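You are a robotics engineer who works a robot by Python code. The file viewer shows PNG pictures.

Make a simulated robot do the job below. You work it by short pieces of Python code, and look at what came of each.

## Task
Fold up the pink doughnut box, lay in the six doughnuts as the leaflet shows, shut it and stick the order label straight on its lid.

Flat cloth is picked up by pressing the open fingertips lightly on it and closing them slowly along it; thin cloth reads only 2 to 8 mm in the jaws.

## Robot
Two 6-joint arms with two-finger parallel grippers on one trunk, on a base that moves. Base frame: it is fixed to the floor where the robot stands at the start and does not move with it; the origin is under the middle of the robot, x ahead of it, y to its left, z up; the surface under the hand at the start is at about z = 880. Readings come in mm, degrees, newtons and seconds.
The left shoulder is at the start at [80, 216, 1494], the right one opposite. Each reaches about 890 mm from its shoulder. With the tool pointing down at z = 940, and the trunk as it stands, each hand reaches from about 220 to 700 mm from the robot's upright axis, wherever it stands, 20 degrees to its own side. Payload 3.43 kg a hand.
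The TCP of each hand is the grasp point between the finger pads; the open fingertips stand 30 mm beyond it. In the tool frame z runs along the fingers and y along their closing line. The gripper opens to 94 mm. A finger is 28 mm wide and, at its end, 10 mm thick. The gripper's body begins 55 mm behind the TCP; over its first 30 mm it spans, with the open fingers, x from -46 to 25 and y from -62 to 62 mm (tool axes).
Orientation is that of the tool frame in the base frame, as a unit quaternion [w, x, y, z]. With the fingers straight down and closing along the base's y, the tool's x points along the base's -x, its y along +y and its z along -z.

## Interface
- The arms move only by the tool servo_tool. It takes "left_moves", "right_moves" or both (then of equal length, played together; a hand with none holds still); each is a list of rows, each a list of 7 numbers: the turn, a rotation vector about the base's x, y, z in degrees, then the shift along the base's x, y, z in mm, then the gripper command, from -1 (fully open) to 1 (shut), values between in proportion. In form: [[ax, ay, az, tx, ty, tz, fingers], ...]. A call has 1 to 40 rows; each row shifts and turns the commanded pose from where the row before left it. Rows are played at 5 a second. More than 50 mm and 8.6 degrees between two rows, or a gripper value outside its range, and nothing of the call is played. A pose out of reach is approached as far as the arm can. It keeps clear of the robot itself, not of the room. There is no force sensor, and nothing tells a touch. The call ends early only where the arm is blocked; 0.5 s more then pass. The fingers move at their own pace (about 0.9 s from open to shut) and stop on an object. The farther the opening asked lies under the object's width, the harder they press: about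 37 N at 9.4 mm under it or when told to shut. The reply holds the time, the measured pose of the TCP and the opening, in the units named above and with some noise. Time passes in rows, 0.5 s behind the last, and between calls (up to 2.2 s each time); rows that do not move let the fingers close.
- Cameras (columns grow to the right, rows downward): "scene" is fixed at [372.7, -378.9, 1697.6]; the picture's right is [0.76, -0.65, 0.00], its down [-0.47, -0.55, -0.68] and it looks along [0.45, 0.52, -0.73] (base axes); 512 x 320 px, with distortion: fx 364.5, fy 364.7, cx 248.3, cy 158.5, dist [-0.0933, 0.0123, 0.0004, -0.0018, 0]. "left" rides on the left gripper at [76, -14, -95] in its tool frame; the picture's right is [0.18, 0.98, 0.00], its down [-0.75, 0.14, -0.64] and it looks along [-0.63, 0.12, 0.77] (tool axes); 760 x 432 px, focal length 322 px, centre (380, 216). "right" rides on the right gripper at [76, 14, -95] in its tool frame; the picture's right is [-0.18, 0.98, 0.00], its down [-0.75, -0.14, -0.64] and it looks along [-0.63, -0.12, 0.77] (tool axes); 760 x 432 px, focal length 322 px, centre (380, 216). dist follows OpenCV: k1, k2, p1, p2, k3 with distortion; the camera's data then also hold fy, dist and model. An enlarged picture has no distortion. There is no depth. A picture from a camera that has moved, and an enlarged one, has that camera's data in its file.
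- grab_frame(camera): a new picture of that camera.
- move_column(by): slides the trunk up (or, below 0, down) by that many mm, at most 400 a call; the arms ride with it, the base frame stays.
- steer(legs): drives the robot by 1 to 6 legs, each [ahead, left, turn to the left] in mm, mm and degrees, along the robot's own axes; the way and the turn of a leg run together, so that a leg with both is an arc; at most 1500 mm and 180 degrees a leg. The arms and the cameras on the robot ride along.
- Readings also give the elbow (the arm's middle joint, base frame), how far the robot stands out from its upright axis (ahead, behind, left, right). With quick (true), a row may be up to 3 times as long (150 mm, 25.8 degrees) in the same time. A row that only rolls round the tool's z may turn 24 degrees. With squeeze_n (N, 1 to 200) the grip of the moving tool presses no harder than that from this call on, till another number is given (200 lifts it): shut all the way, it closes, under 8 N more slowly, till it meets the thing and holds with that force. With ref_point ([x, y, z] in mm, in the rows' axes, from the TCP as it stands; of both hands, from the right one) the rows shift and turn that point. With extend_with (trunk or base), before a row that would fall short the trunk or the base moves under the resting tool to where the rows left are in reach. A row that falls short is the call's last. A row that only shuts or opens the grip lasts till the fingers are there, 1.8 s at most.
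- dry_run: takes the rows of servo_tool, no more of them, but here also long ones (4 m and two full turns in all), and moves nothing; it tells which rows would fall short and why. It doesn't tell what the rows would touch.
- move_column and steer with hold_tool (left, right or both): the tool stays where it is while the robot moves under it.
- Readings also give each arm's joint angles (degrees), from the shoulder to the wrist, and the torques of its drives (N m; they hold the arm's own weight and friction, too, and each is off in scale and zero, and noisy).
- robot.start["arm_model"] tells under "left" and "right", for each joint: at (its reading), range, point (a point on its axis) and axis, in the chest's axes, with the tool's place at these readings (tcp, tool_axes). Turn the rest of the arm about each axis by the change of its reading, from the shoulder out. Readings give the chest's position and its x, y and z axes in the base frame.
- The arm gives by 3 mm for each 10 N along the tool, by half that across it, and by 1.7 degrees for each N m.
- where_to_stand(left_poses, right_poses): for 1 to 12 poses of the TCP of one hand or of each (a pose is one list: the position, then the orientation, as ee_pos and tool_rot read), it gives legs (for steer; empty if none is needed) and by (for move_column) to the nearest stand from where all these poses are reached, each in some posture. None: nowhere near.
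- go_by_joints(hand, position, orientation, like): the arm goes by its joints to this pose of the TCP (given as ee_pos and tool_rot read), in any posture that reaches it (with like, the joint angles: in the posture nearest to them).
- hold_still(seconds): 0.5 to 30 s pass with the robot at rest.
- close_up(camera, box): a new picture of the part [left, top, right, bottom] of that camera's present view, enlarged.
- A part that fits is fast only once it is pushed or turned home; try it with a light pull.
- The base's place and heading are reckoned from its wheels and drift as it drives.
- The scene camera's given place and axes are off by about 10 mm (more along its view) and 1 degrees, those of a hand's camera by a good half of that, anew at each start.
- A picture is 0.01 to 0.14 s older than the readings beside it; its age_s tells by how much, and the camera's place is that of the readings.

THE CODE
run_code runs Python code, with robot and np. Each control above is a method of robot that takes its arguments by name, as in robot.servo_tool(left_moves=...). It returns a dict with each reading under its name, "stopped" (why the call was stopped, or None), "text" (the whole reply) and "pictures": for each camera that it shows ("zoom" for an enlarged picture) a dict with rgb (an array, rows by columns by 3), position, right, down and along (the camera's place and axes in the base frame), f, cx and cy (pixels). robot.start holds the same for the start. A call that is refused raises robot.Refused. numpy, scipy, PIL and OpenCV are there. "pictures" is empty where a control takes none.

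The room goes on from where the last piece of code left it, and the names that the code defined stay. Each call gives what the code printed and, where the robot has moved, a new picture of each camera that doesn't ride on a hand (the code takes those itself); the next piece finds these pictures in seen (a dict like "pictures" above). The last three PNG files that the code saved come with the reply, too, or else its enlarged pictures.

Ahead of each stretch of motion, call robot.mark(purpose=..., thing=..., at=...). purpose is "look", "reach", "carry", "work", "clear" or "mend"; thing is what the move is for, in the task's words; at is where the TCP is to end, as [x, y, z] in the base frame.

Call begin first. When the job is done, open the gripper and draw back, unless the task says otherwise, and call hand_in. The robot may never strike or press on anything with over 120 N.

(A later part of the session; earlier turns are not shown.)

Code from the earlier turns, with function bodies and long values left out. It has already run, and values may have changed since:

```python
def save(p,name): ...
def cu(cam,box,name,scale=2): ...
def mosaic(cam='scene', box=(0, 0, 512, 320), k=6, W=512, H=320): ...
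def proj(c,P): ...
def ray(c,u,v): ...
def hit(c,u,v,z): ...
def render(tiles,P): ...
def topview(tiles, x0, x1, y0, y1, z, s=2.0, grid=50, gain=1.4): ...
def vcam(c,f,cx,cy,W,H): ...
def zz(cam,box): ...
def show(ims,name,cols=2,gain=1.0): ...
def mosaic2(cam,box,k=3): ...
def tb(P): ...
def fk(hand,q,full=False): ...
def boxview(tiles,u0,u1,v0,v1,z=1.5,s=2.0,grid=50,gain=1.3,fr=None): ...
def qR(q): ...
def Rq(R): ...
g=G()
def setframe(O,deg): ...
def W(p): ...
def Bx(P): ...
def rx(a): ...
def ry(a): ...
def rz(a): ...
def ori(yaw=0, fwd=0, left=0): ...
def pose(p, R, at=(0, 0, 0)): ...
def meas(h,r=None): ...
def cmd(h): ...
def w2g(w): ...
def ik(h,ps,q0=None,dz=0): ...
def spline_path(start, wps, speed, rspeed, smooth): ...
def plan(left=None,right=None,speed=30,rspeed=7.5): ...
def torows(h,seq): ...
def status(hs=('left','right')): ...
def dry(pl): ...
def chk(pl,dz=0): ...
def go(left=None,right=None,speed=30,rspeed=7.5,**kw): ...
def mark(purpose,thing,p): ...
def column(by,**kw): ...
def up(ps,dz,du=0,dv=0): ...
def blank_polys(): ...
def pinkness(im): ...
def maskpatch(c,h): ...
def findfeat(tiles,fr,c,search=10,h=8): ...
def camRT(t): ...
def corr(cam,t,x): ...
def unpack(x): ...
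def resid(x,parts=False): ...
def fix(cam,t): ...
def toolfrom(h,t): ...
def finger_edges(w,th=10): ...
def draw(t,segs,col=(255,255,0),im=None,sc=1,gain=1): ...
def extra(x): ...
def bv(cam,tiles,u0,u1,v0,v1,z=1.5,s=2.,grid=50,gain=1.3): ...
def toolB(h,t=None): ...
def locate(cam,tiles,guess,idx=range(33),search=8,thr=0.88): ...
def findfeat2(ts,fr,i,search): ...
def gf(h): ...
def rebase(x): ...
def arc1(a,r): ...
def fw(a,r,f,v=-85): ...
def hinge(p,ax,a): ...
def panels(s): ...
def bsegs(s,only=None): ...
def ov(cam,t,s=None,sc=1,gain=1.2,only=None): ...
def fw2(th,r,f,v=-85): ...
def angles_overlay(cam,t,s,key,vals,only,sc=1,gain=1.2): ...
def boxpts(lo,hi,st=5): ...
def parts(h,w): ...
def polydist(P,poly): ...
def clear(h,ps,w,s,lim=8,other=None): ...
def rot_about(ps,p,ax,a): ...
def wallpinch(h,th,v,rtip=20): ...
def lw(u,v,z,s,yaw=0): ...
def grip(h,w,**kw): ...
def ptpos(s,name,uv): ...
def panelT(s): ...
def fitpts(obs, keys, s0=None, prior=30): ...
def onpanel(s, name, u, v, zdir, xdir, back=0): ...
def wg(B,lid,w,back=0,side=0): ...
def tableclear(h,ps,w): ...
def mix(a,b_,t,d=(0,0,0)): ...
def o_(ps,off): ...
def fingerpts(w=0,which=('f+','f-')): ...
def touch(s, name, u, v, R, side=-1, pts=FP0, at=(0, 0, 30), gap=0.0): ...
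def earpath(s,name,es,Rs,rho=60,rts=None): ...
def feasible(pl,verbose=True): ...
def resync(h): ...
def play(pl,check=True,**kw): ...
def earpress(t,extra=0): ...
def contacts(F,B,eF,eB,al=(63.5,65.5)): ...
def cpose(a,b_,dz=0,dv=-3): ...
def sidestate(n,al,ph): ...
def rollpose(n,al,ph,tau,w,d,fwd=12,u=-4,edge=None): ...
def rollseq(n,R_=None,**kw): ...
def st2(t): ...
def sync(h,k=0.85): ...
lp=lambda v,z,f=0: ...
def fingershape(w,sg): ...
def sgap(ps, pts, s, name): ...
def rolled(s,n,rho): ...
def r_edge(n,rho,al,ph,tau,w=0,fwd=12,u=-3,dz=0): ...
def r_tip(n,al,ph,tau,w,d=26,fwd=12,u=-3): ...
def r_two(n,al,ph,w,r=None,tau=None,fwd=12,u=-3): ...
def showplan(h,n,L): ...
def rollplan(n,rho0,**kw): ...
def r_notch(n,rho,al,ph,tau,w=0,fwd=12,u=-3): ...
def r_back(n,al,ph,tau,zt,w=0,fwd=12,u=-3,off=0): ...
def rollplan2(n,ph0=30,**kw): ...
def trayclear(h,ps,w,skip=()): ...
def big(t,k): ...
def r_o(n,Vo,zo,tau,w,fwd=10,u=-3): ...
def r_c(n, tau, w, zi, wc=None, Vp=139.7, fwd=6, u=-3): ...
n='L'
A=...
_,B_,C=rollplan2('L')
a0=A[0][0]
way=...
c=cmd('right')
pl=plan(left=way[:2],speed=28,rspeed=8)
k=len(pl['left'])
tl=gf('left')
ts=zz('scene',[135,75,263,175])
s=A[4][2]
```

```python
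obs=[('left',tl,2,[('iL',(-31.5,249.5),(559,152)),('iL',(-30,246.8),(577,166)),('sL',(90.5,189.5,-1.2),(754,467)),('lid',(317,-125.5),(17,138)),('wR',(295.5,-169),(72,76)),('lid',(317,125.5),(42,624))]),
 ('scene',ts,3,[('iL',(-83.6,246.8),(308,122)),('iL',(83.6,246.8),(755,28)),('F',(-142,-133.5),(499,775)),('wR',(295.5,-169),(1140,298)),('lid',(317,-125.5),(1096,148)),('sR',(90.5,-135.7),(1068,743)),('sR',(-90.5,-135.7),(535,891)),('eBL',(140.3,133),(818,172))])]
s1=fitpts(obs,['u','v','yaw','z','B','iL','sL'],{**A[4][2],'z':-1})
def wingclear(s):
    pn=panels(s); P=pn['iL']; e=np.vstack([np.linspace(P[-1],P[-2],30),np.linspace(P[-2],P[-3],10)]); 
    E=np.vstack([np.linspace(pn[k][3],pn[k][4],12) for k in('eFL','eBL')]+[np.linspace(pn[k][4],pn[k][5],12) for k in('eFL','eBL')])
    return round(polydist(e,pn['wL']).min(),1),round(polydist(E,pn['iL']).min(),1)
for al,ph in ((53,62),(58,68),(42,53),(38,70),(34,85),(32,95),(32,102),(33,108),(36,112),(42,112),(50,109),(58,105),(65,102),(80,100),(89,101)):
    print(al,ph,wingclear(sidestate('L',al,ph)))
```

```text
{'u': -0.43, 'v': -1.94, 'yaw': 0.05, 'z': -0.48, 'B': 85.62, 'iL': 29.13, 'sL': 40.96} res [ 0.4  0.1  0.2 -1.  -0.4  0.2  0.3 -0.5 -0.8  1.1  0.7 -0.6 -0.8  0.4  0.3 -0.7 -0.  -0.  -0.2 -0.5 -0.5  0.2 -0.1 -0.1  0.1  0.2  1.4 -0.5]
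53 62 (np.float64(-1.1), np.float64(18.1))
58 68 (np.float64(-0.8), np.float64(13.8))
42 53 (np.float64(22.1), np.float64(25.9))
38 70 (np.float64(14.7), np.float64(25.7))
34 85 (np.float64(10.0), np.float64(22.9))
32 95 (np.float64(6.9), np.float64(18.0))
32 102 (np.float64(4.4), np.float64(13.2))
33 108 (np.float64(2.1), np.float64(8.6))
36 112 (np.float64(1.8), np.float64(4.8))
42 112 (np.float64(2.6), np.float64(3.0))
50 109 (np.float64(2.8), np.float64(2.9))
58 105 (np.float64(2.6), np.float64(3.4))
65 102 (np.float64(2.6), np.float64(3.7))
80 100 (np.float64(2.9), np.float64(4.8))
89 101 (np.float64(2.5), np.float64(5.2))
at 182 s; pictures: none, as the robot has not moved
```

```python
rebase([-0.4,-1.9,0.05]); g.s.update(B=85.5)
def ogap(n,ps,w,s):
    sv=1 if n=='L' else -1; P=fingershape(w,sv)@ps[1].T+ps[0]; pn=panels(s)
    return round(min(polydist(P,pn[k+n]).min() for k in 'sti'),1)
Lw=[r_tip('L',38,72,55,34,d=35),r_tip('L',34,88,55,42,d=35),r_tip('L',33,104,55,42,d=35),r_tip('L',39,108,57,41,d=35),r_tip('L',50,105,58,38,d=35),r_tip('L',62,101,48,38,d=34),r_tip('L',76,99,32,39,d=34),r_two('L',89,100,39,r=45)]
showplan('left','L',Lw)
print([ogap('L',*x) for x in Lw],[wingclear(x[2]) for x in Lw]); print(cmd('left')[0]+cmd('left')[1]@[0,-12,30])
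show([ts],'a.png',1)
```

```text
38 72 tau 55 34 P [175.9  67.3] O [195.4  39.5] [  74.   55. -105.] 0.0 ['hands 240'] body z 54
34 88 tau 55 42 P [171.   62.5] O [195.1  28.1] [  73.   55. -104.] 0.0 ['hands 236'] body z 46
33 104 tau 55 42 P [163.9  58.4] O [188.  24.] [  73.   55. -103.] 0.0 ['hands 229'] body z 42
39 108 tau 57 41 P [155.3  59.9] O [177.7  25.5] [  73.   57. -103.] 0.0 ['hands 221'] body z 40
50 105 tau 58 38 P [143.8  64.1] O [164.   31.9] [  74.   58. -102.] 0.0 ['hands 209'] body z 43
62 101 tau 48 38 P [132.7  66.1] O [158.1  37.9] [  85.   50. -102.] 0.0 ['hands 197'] body z 64
76 99 tau 32 39 P [117.8  64.6] O [150.9  43.9] [  96.   35. -101.] 0.0 ['hands 181'] body z 92
89 100 tau 18 39 P [101.3  57.9] O [138.5  46.2] [ 102.   19. -101.] 0.0 ['hands 158'] body z 110
[np.float64(12.3), np.float64(12.2), np.float64(8.3), np.float64(6.0), np.float64(-0.1), np.float64(0.4), np.float64(2.3), np.float64(0.0)] [(np.float64(13.1), np.float64(25.1)), (np.float64(8.0), np.float64(21.1)), (np.float64(2.6), np.float64(11.4)), (np.float64(0.5), np.float64(6.3)), (np.float64(1.0), np.float64(4.7)), (np.float64(1.7), np.float64(4.1)), (np.float64(2.4), np.float64(4.7)), (np.float64(2.0), np.float64(5.2))]
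[ -2.03 181.99  72.08]
at 182 s; pictures: a.png
```

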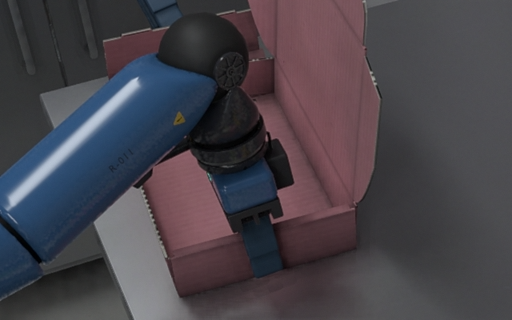

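```python
mark('work','pink doughnut box: left side wall',Lw[-1][0][0])
go(left=[(p,w,10) for p,w,s in Lw[:4]],rspeed=6)
tl=gf('left'); ts=zz('scene',[135,65,225,125]); s=Lw[3][2]
show([ov('left',tl,s,sc=2)],'a.png',1); show([ov('scene',ts,s,sc=3)],'b.png',1)
```

```text
left tcp [ -8.7 192.3  62. ] err [0.1 1.2 3.2] rot err [-0.3 -0.  -0.1] w 40.3 q [25, 17, 0, 73, 57, -103, -16]
at 184 s; pictures: scene, a.png, b.png
```

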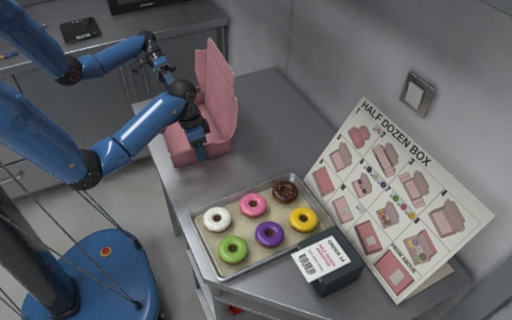

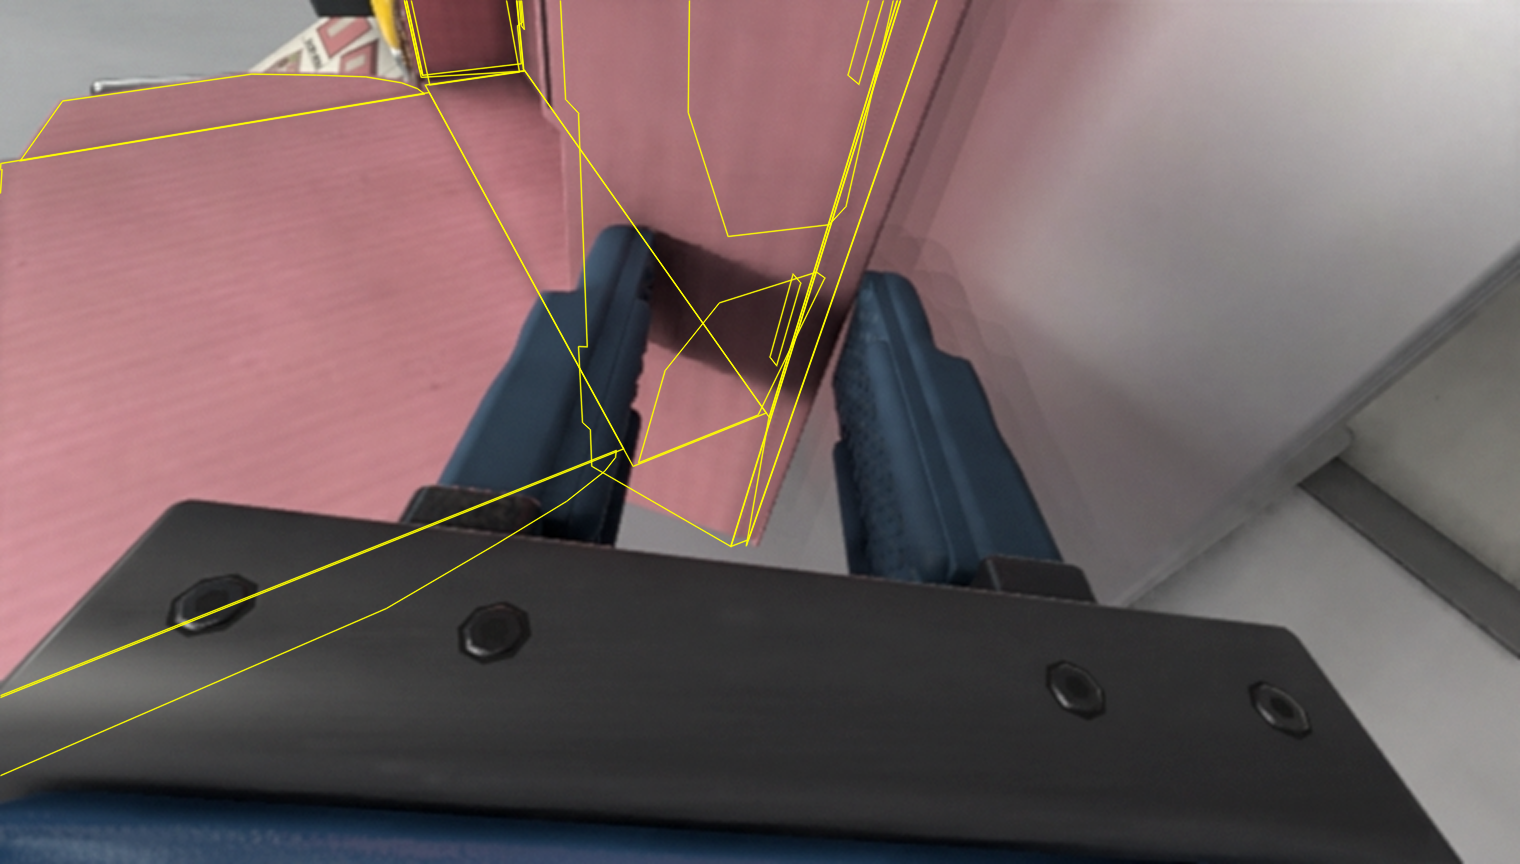

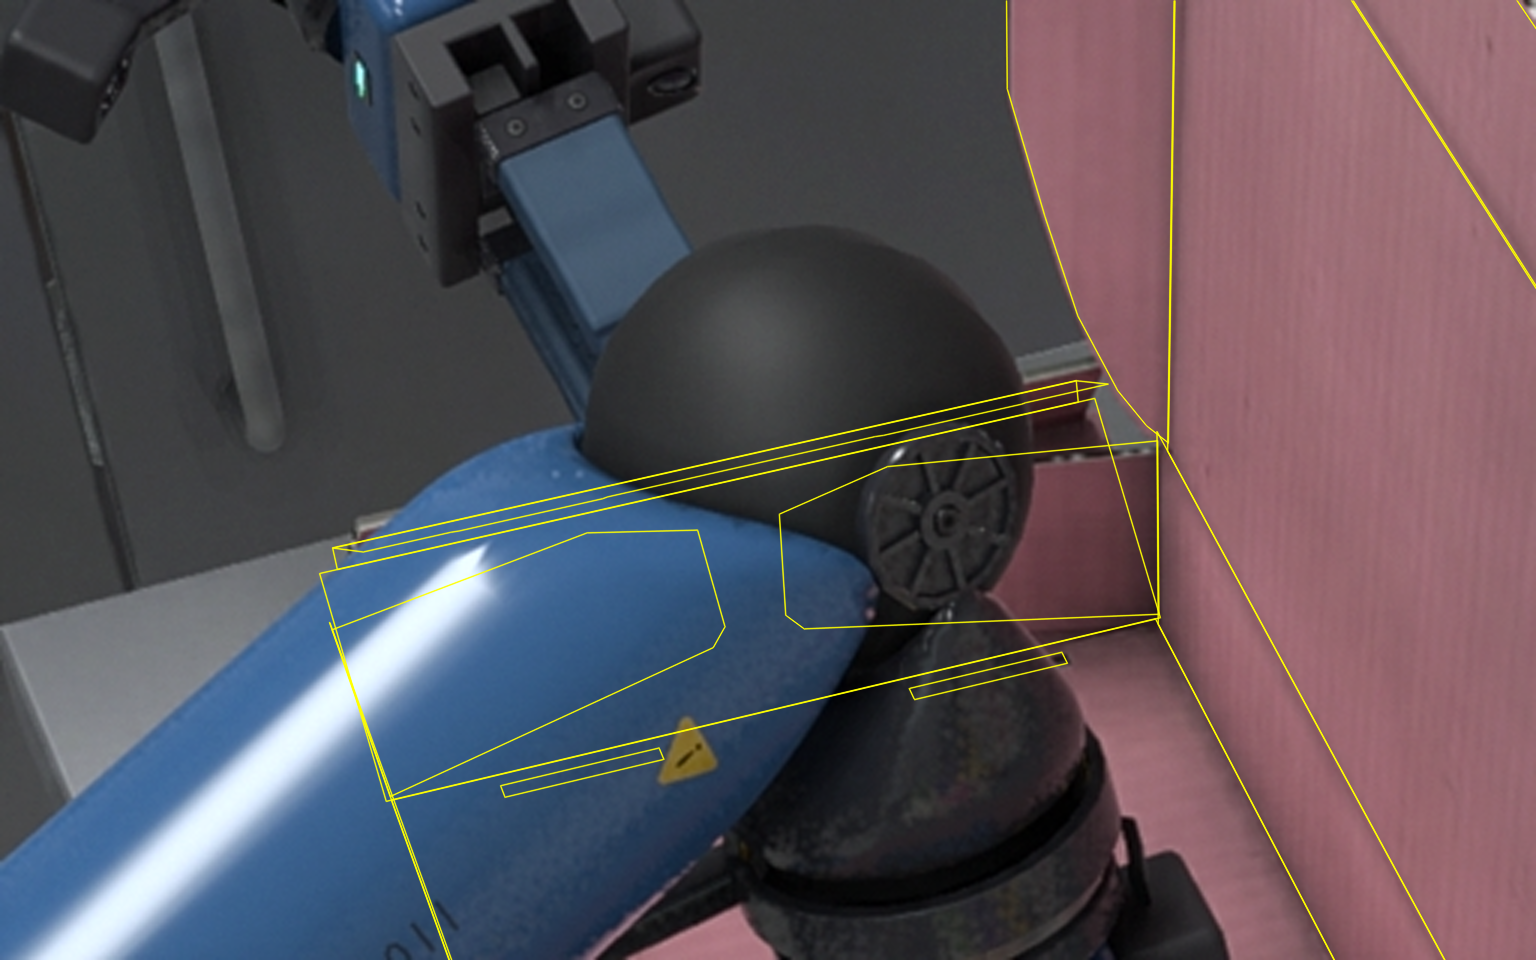

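```python
obs=[('left',tl,2,[('iL',(-31.5,249.5,-1.2),(545,115)),('iL',(-30,246.8,-1.2),(560,131)),('sL',(90.5,189.5,-1.2),(757,545)),('lid',(317,-125.5),(0,160)),('wR',(295.5,-169),(60,100))]),
 ('scene',ts,3,[('iL',(-83.6,246.8),(357,525)),('iL',(83.6,246.8),(1102,366)),('eBL',(140.3,133),(1153,451))])]
s1=fitpts(obs,['u','v','iL','tL','sL'],s); print(wingclear(s1))
z1=zz('scene',[190,75,214,95]); show([ov('scene',z1,s1,sc=3,gain=1.6)],'a.png',1)
```

```text
{'u': -0.38, 'v': -1.32, 'iL': 38.43, 'tL': 63.8, 'sL': 36.35} res [ 0.4 -0.2  0.3 -0.6 -0.4 -0.3  0.8  0.3  1.  -0.5 -0.6  0.5 -0.5 -1.3  1.1 -1.5]
(np.float64(-0.7), np.float64(9.9))
at 184 s; pictures: a.png
```

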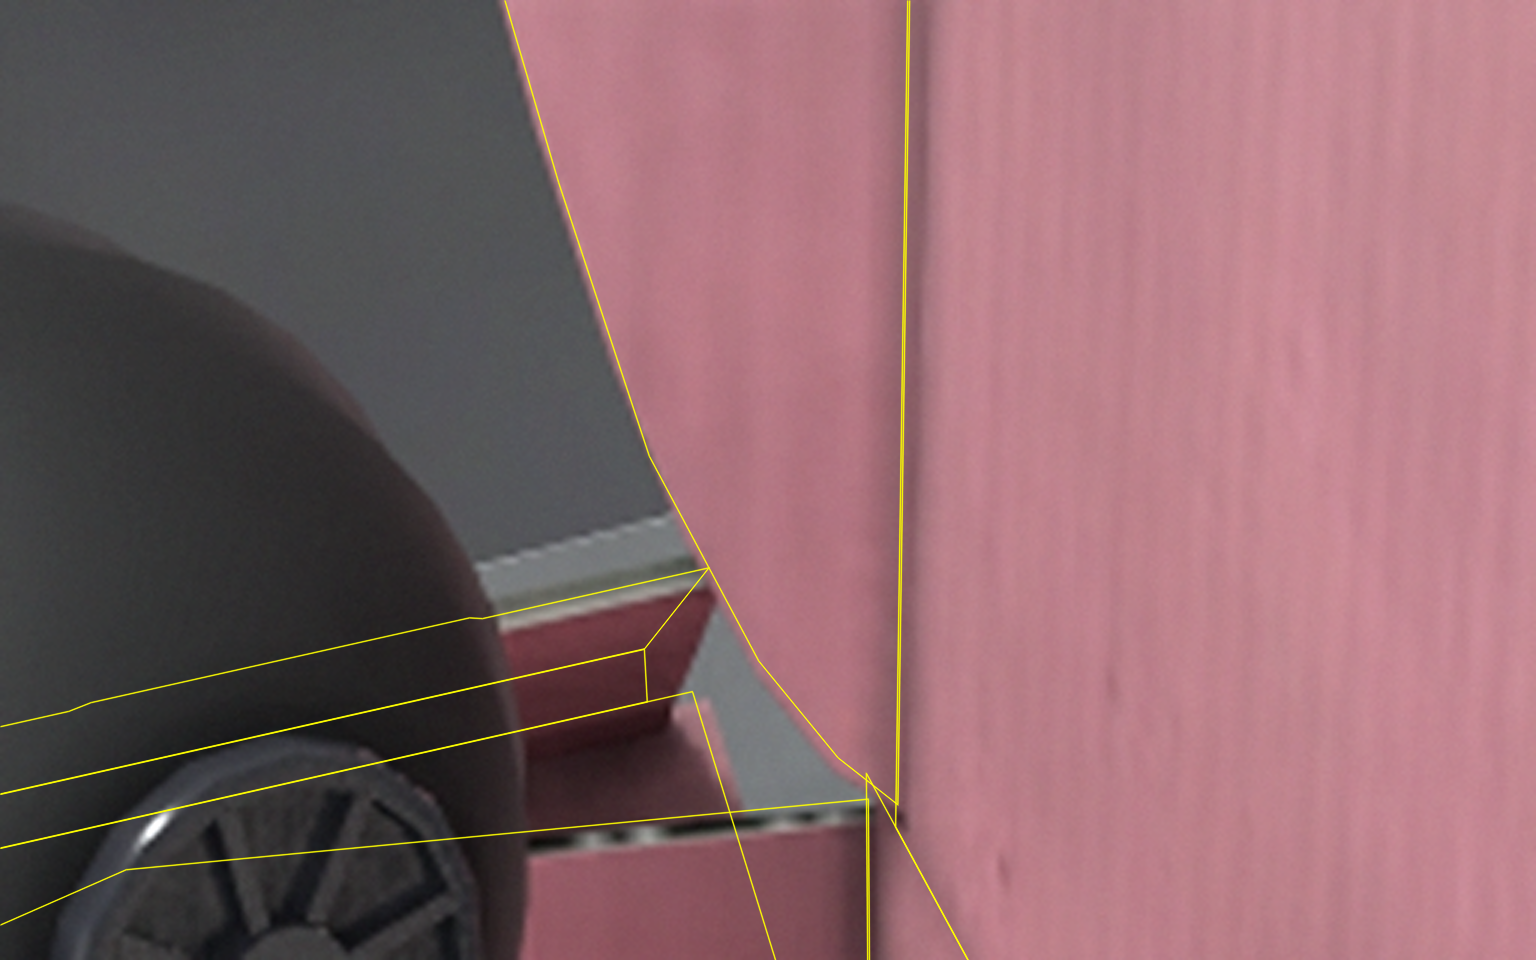

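```python
print(sync('left',1.0)); rebase([0,-0.7,0])
Lw2=[r_tip('L',38,112,57,41,d=35),r_tip('L',50,107,58,38,d=35),r_tip('L',62,102,48,38,d=34),r_tip('L',76,99,32,39,d=34),r_two('L',89,100,39,r=45)]
print([ogap('L',*x) for x in Lw2],[wingclear(x[2]) for x in Lw2])
go(left=[(p,w,11) for p,w,s in Lw2],rspeed=7)
tl=gf('left'); ts=zz('scene',[135,65,225,125]); s=Lw2[-1][2]
show([ov('left',tl,s,sc=2)],'a.png',1); show([ov('scene',ts,s,sc=3)],'b.png',1)
```

```text
[-0.4  1.   3.3]
[np.float64(6.2), np.float64(-0.2), np.float64(0.4), np.float64(2.3), np.float64(0.0)] [(np.float64(1.4), np.float64(4.1)), (np.float64(1.7), np.float64(3.8)), (np.float64(1.9), np.float64(3.8)), (np.float64(2.4), np.float64(4.7)), (np.float64(2.0), np.float64(5.2))]
left tcp [ -9.1 128.4  80.3] err [ 0.1 -0.3  0.2] rot err [ 0.5 -0.3  0.1] w 38.6 q [3, 9, 0, 102, 18, -100, -1]
at 186 s; pictures: scene, a.png, b.png
```

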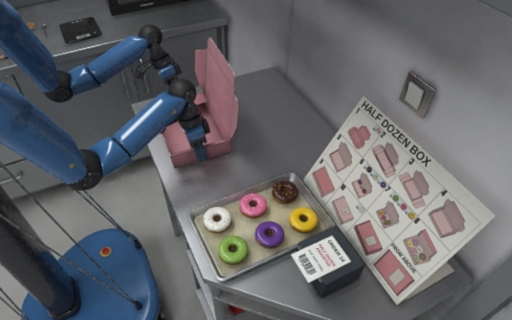

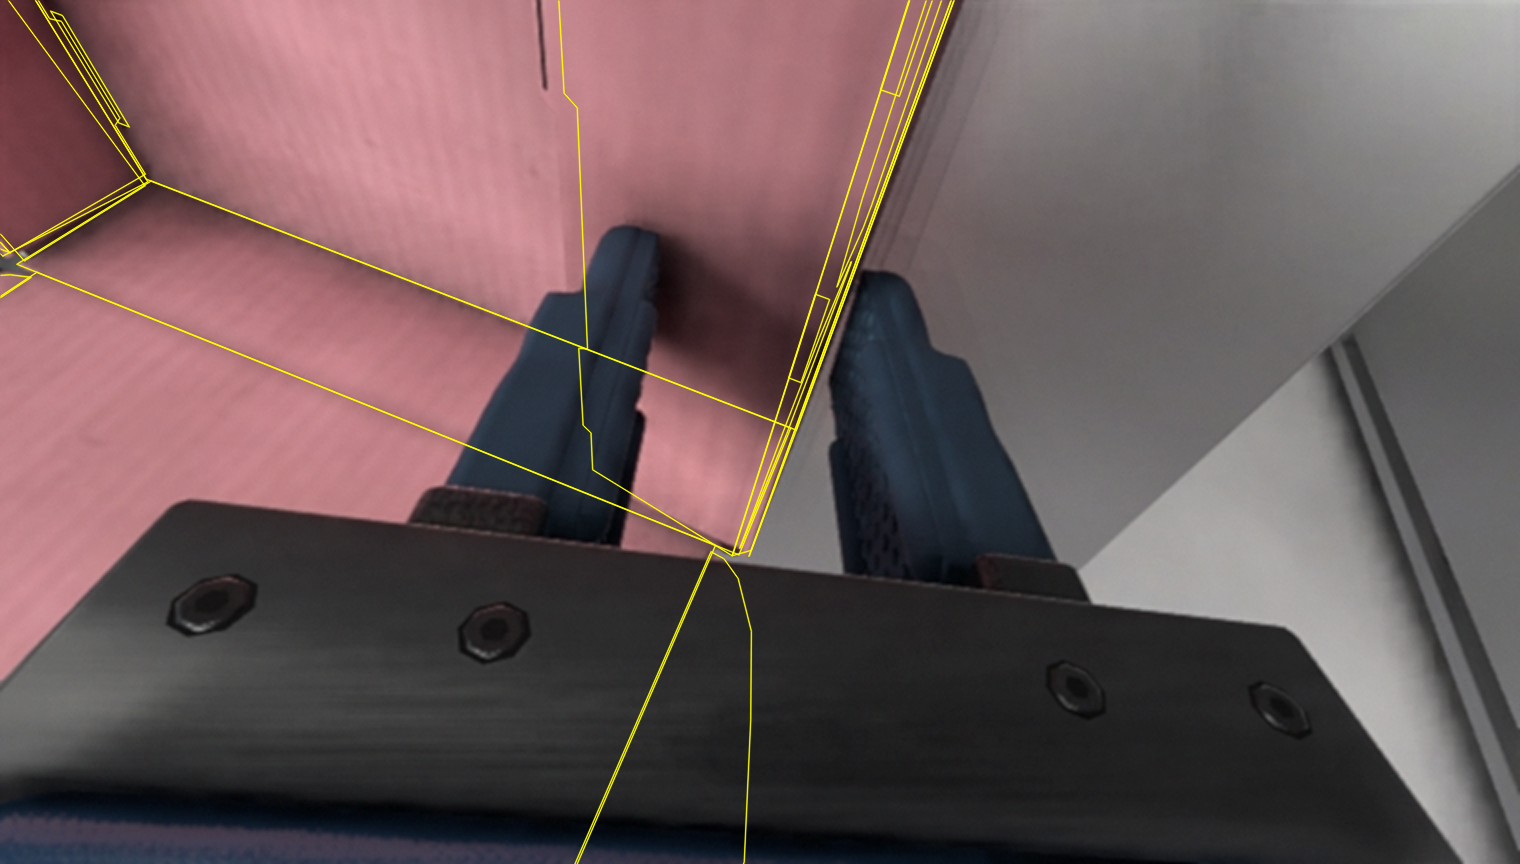

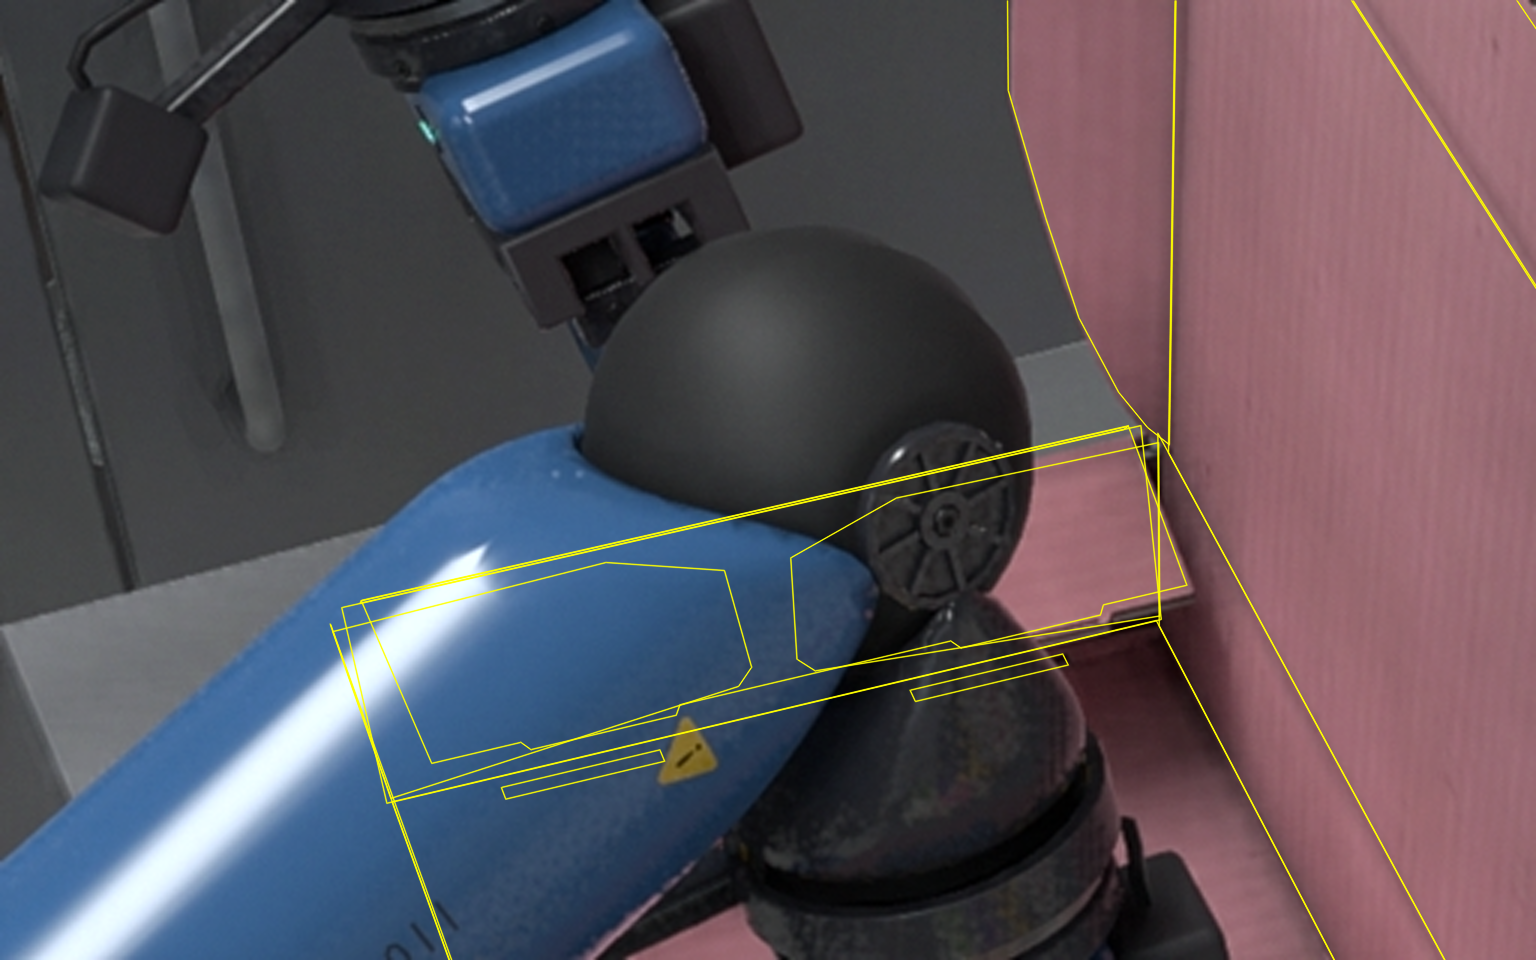

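```python
n='L'
C2=[r_two(n,90.5,ph,w,tau=t) for ph,w,t in((113,36,13),(126,32,11),(138,30,11),(147,29,11))]
D=[r_o(n,137.3,18,10,28)]
G=[r_c(n,1,28,17,fwd=8),r_c(n,-7,30,12,fwd=7),r_c(n,-9,30,10),r_c(n,-9,26,12),r_c(n,-8,21,13.5),r_c(n,-7,16,14.5),r_c(n,-8,9,14.5,wc=15.5),r_c(n,-8,9,14.5,wc=15.5)]
for x in [(p,w) for p,w,s in C2]+D+G:
    ps,w=x; print(w,'P',(ps[0]+ps[1]@[0,-w/2,30]).round(1),'O',(ps[0]+ps[1]@[0,w/2,30]).round(1))
pl=plan(left=[(p,w,12) for p,w,s in C2]+[(p,w,10) for p,w in D],rspeed=7)
feasible({'left':pl['left']+G})
mark('work','pink doughnut box: left inner wall',G[-1][0][0])
play(pl); status(['left'])
tl=gf('left'); show([ov('left',tl,sidestate('L',90,152),sc=2)],'a.png',1)
```

```text
36 P [ -3.  102.1  49.8] O [ -3.  137.2  41.7]
32 P [ -3.  105.7  43.8] O [ -3.  137.1  37.7]
30 P [ -3.  107.8  36.4] O [ -3.  137.2  30.7]
29 P [ -3.  108.8  28.5] O [ -3.  137.3  23. ]
28 P [ -3.  109.7  22.9] O [ -3.  137.3  18. ]
28 P [ -3. 111.  17.] O [ -3.  139.   16.5]
30 P [ -3.  114.6  12. ] O [ -3.  144.4  15.7]
30 P [ -3.  116.3  10. ] O [ -3.  145.9  14.7]
26 P [ -3. 120.  12.] O [ -3.  145.7  16.1]
21 P [ -3.  124.2  13.5] O [ -3.  145.   16.4]
16 P [ -3.  128.4  14.5] O [ -3.  144.3  16.4]
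9 P [ -3.  132.8  15. ] O [ -3.  141.7  16.2]
9 P [ -3.  132.8  15. ] O [ -3.  141.7  16.2]
left 11 rows; ik err 0.0 margin 15 min [ -10    8    0   94  -10 -100   -1] max [  0  12   0 102  12 -97   3]
left tcp [ -7.4 128.2  50.9] err [ 0.8 -0.4  1.3] rot err [ 0.9 -0.4  0. ] w 29.4 q [-1, 9, 0, 98, 10, -98, -1]
at 187 s; pictures: scene, a.png
```

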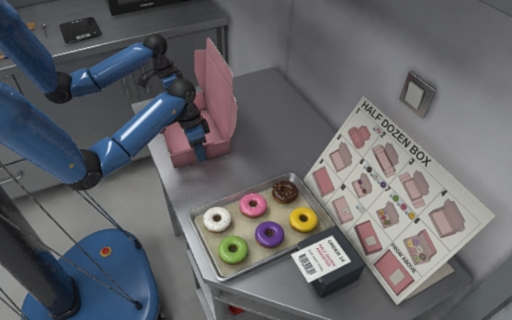

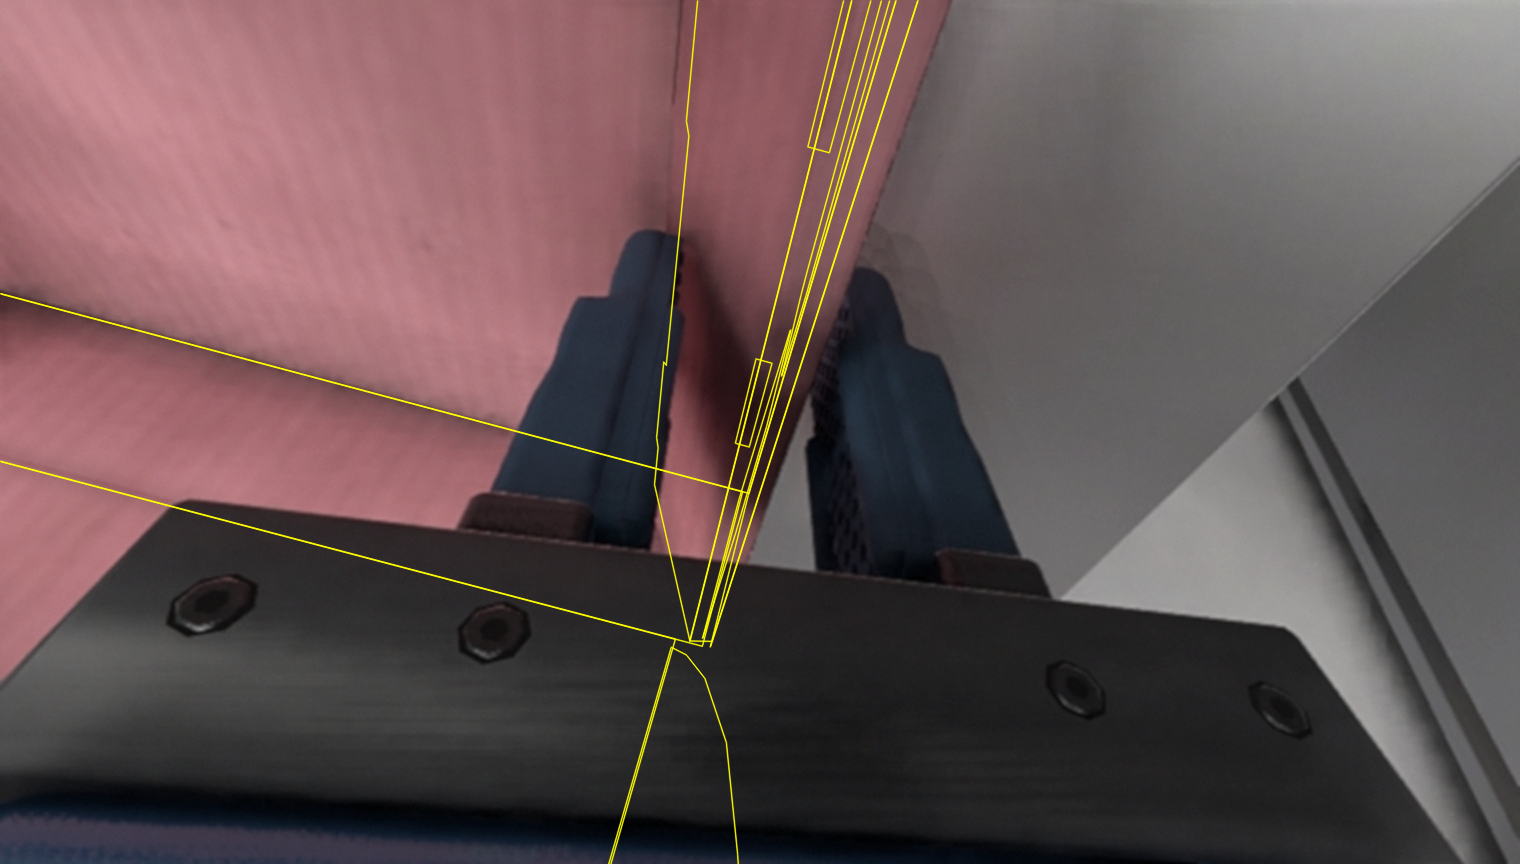

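```python
G2=[r_c(n,3,27,18.5,fwd=9),r_c(n,-3,28.5,15,fwd=8),r_c(n,-8,30,11,fwd=7)]+G[2:]
play({'left':G2}); status()
tl=gf('left'); z2=zz('left',[340,0,440,110])
show([ov('left',tl,sidestate('L',90,180),sc=2)],'a.png',1); show([big(z2,2)],'b.png',1,1.6)
```

```text
left tcp [ -5.3 132.4  43.1] err [ 0.8 -0.7 -2.1] rot err [-1.  -0.1  0.3] w 15.1 q [-8, 12, 0, 94, -8, -100, 2]
right tcp [  -6.8 -132.5   43.7] err [ 1.4 -0.5  4. ] rot err [ 1.3 -0.1  0.1] w 14.8 q [-21, 13, 0, 93, -9, -103, 24]
at 189 s; pictures: scene, a.png, b.png
```

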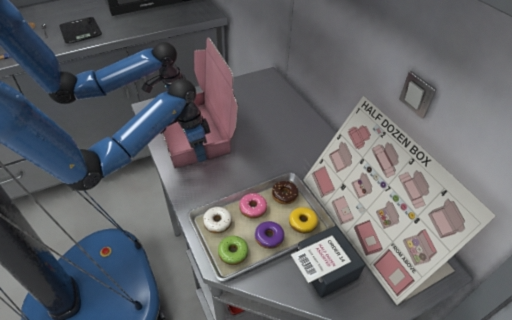

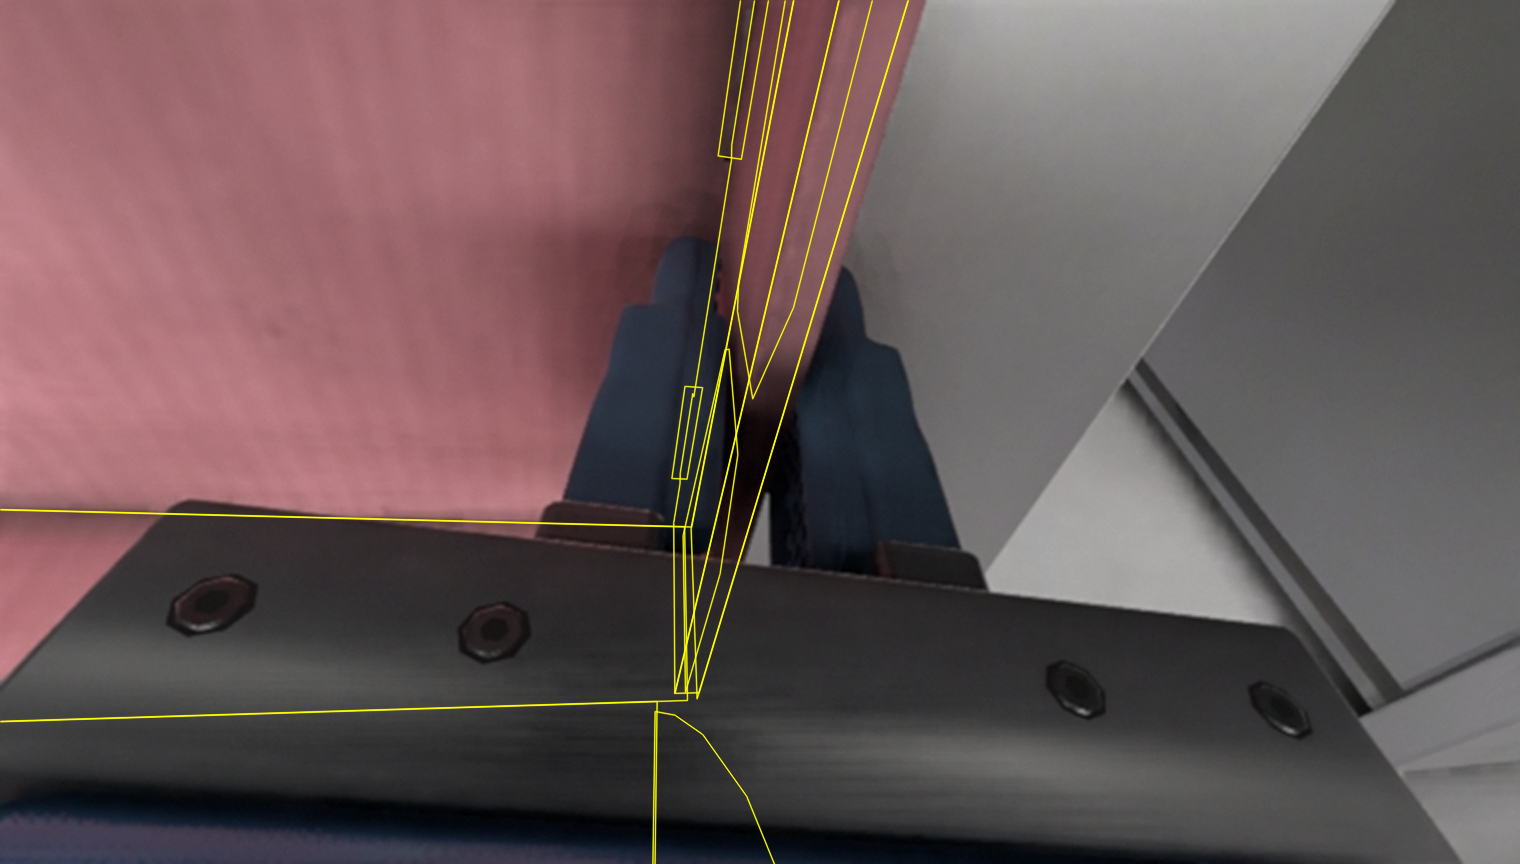

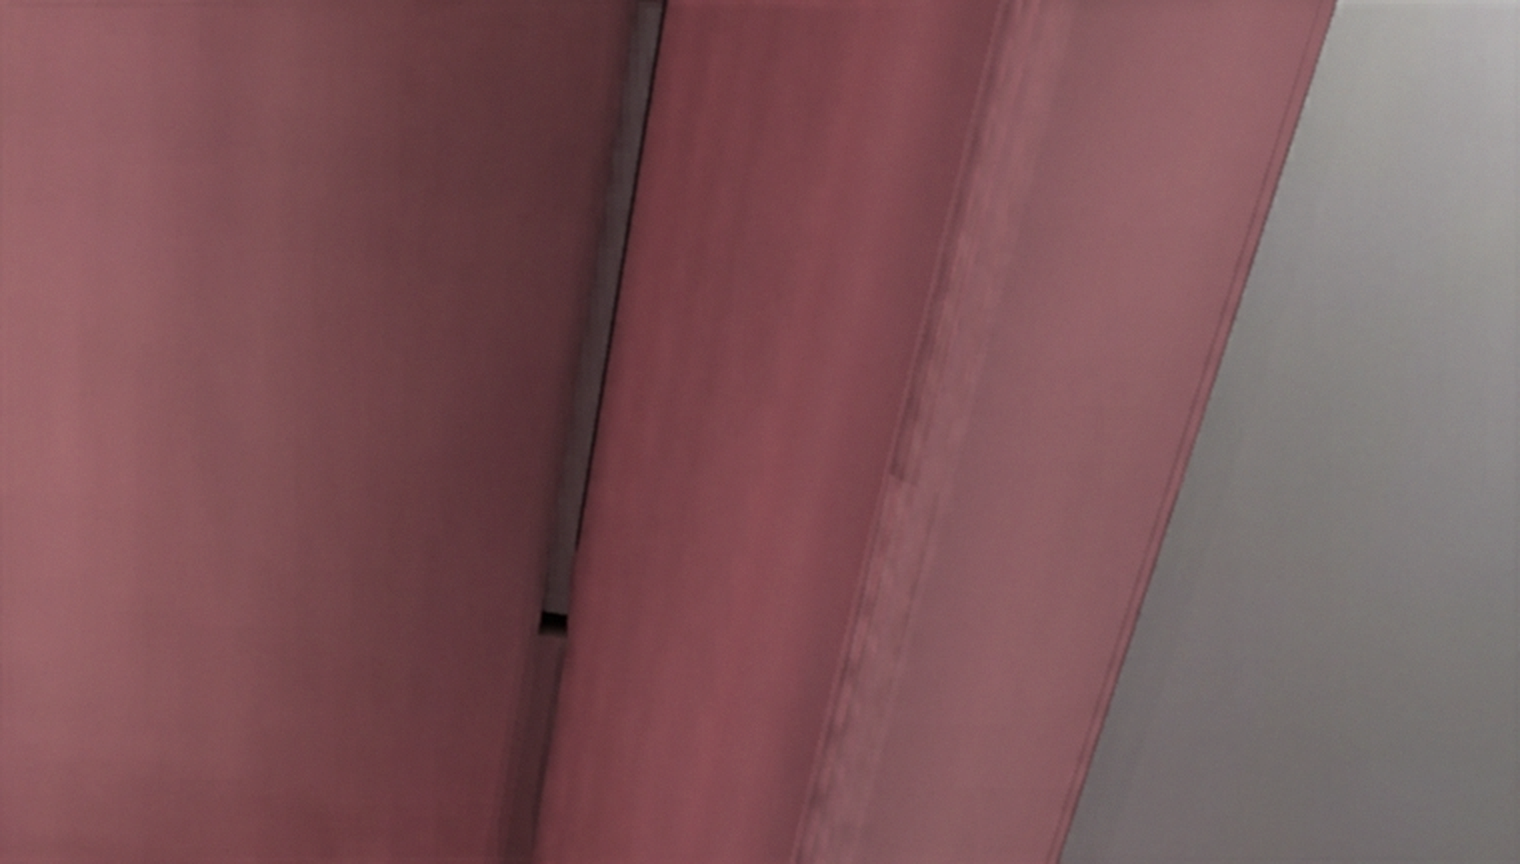

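```python
g.s.update(sL=90,tL=90,iL=90,eFL=90,eBL=90)
l=cmd('left'); mark('work','pink doughnut box: left wall lock',up(l,-6)[0])
play({'left':[(up(l,-4),9),(up(l,-7),9),(up(l,-7),9),(up(l,-5),17),(up(l,-2),26),(up(l,-2),26)]}); status()
z2=zz('left',[300,0,480,170]); tl=gf('left')
show([big(z2,2)],'b.png',1,1.6)
```

```text
left tcp [ -5.2 131.6  41.6] err [ 0.9 -1.5 -1.6] rot err [ 0.4 -0.1  0.1] w 25.9 q [-9, 12, 0, 94, -9, -100, 2]
right tcp [  -6.  -131.7   43.7] err [2.2 0.3 4. ] rot err [ 1.5 -0.1  0.2] w 15.0 q [-21, 13, 0, 93, -9, -103, 24]
at 191 s; pictures: scene, b.png
```

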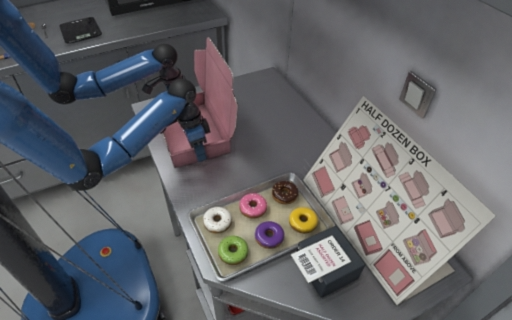

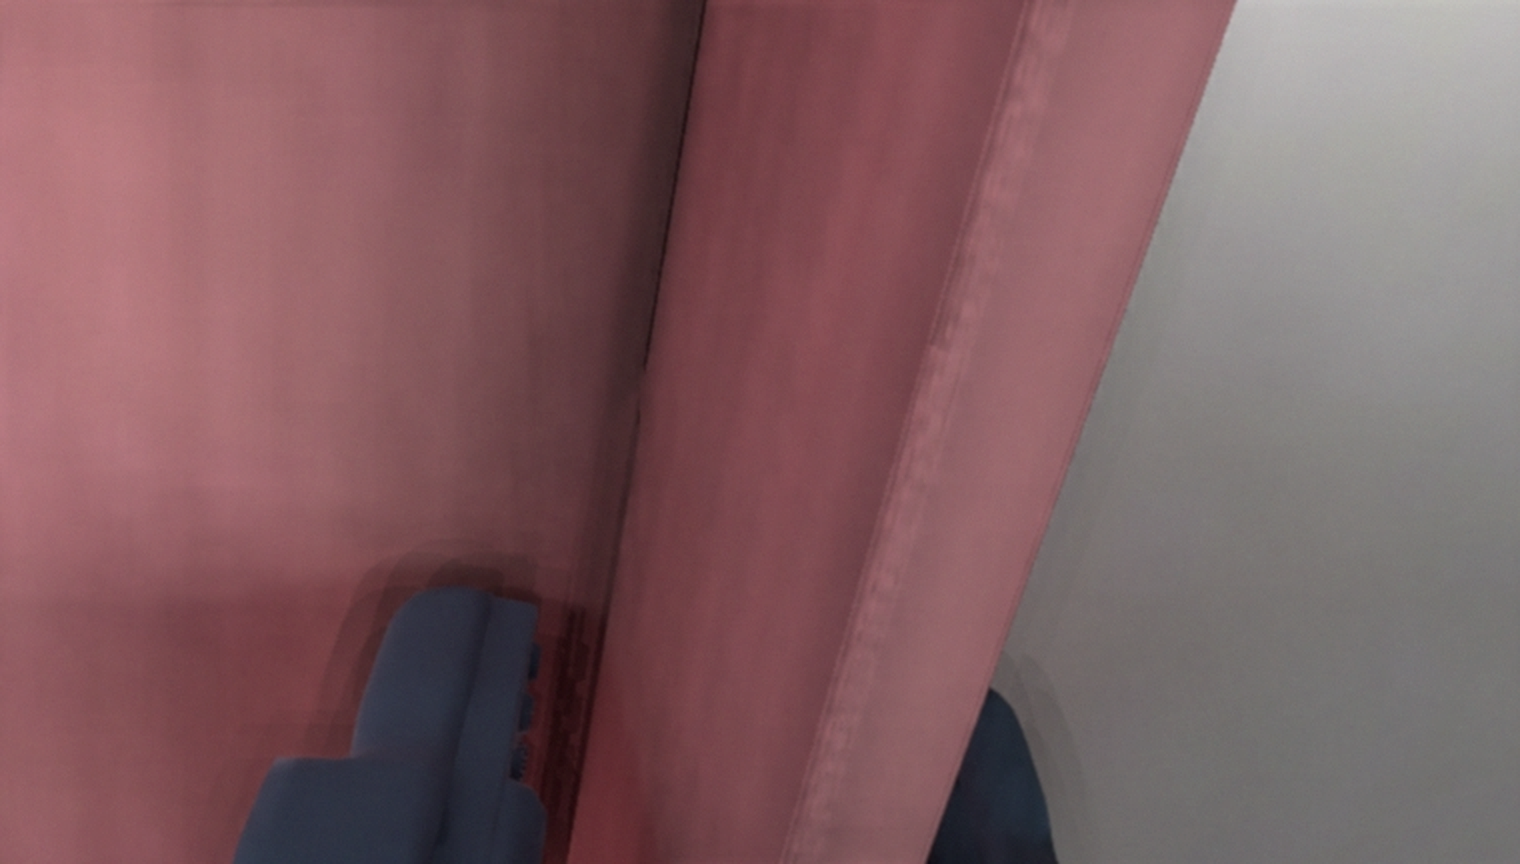

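```python
zd=zz('scene',[190,170,330,270]); tr=gf('right')
show([big(zd,3)],'a.png',1,1.2); show([big(tr,2)],'b.png',1,1.2)
zr=zz('right',[0,190,240,380]); show([big(zr,2)],'c.png',1,1.2)
```

```text
at 191 s; pictures: a.png, b.png, c.png
```

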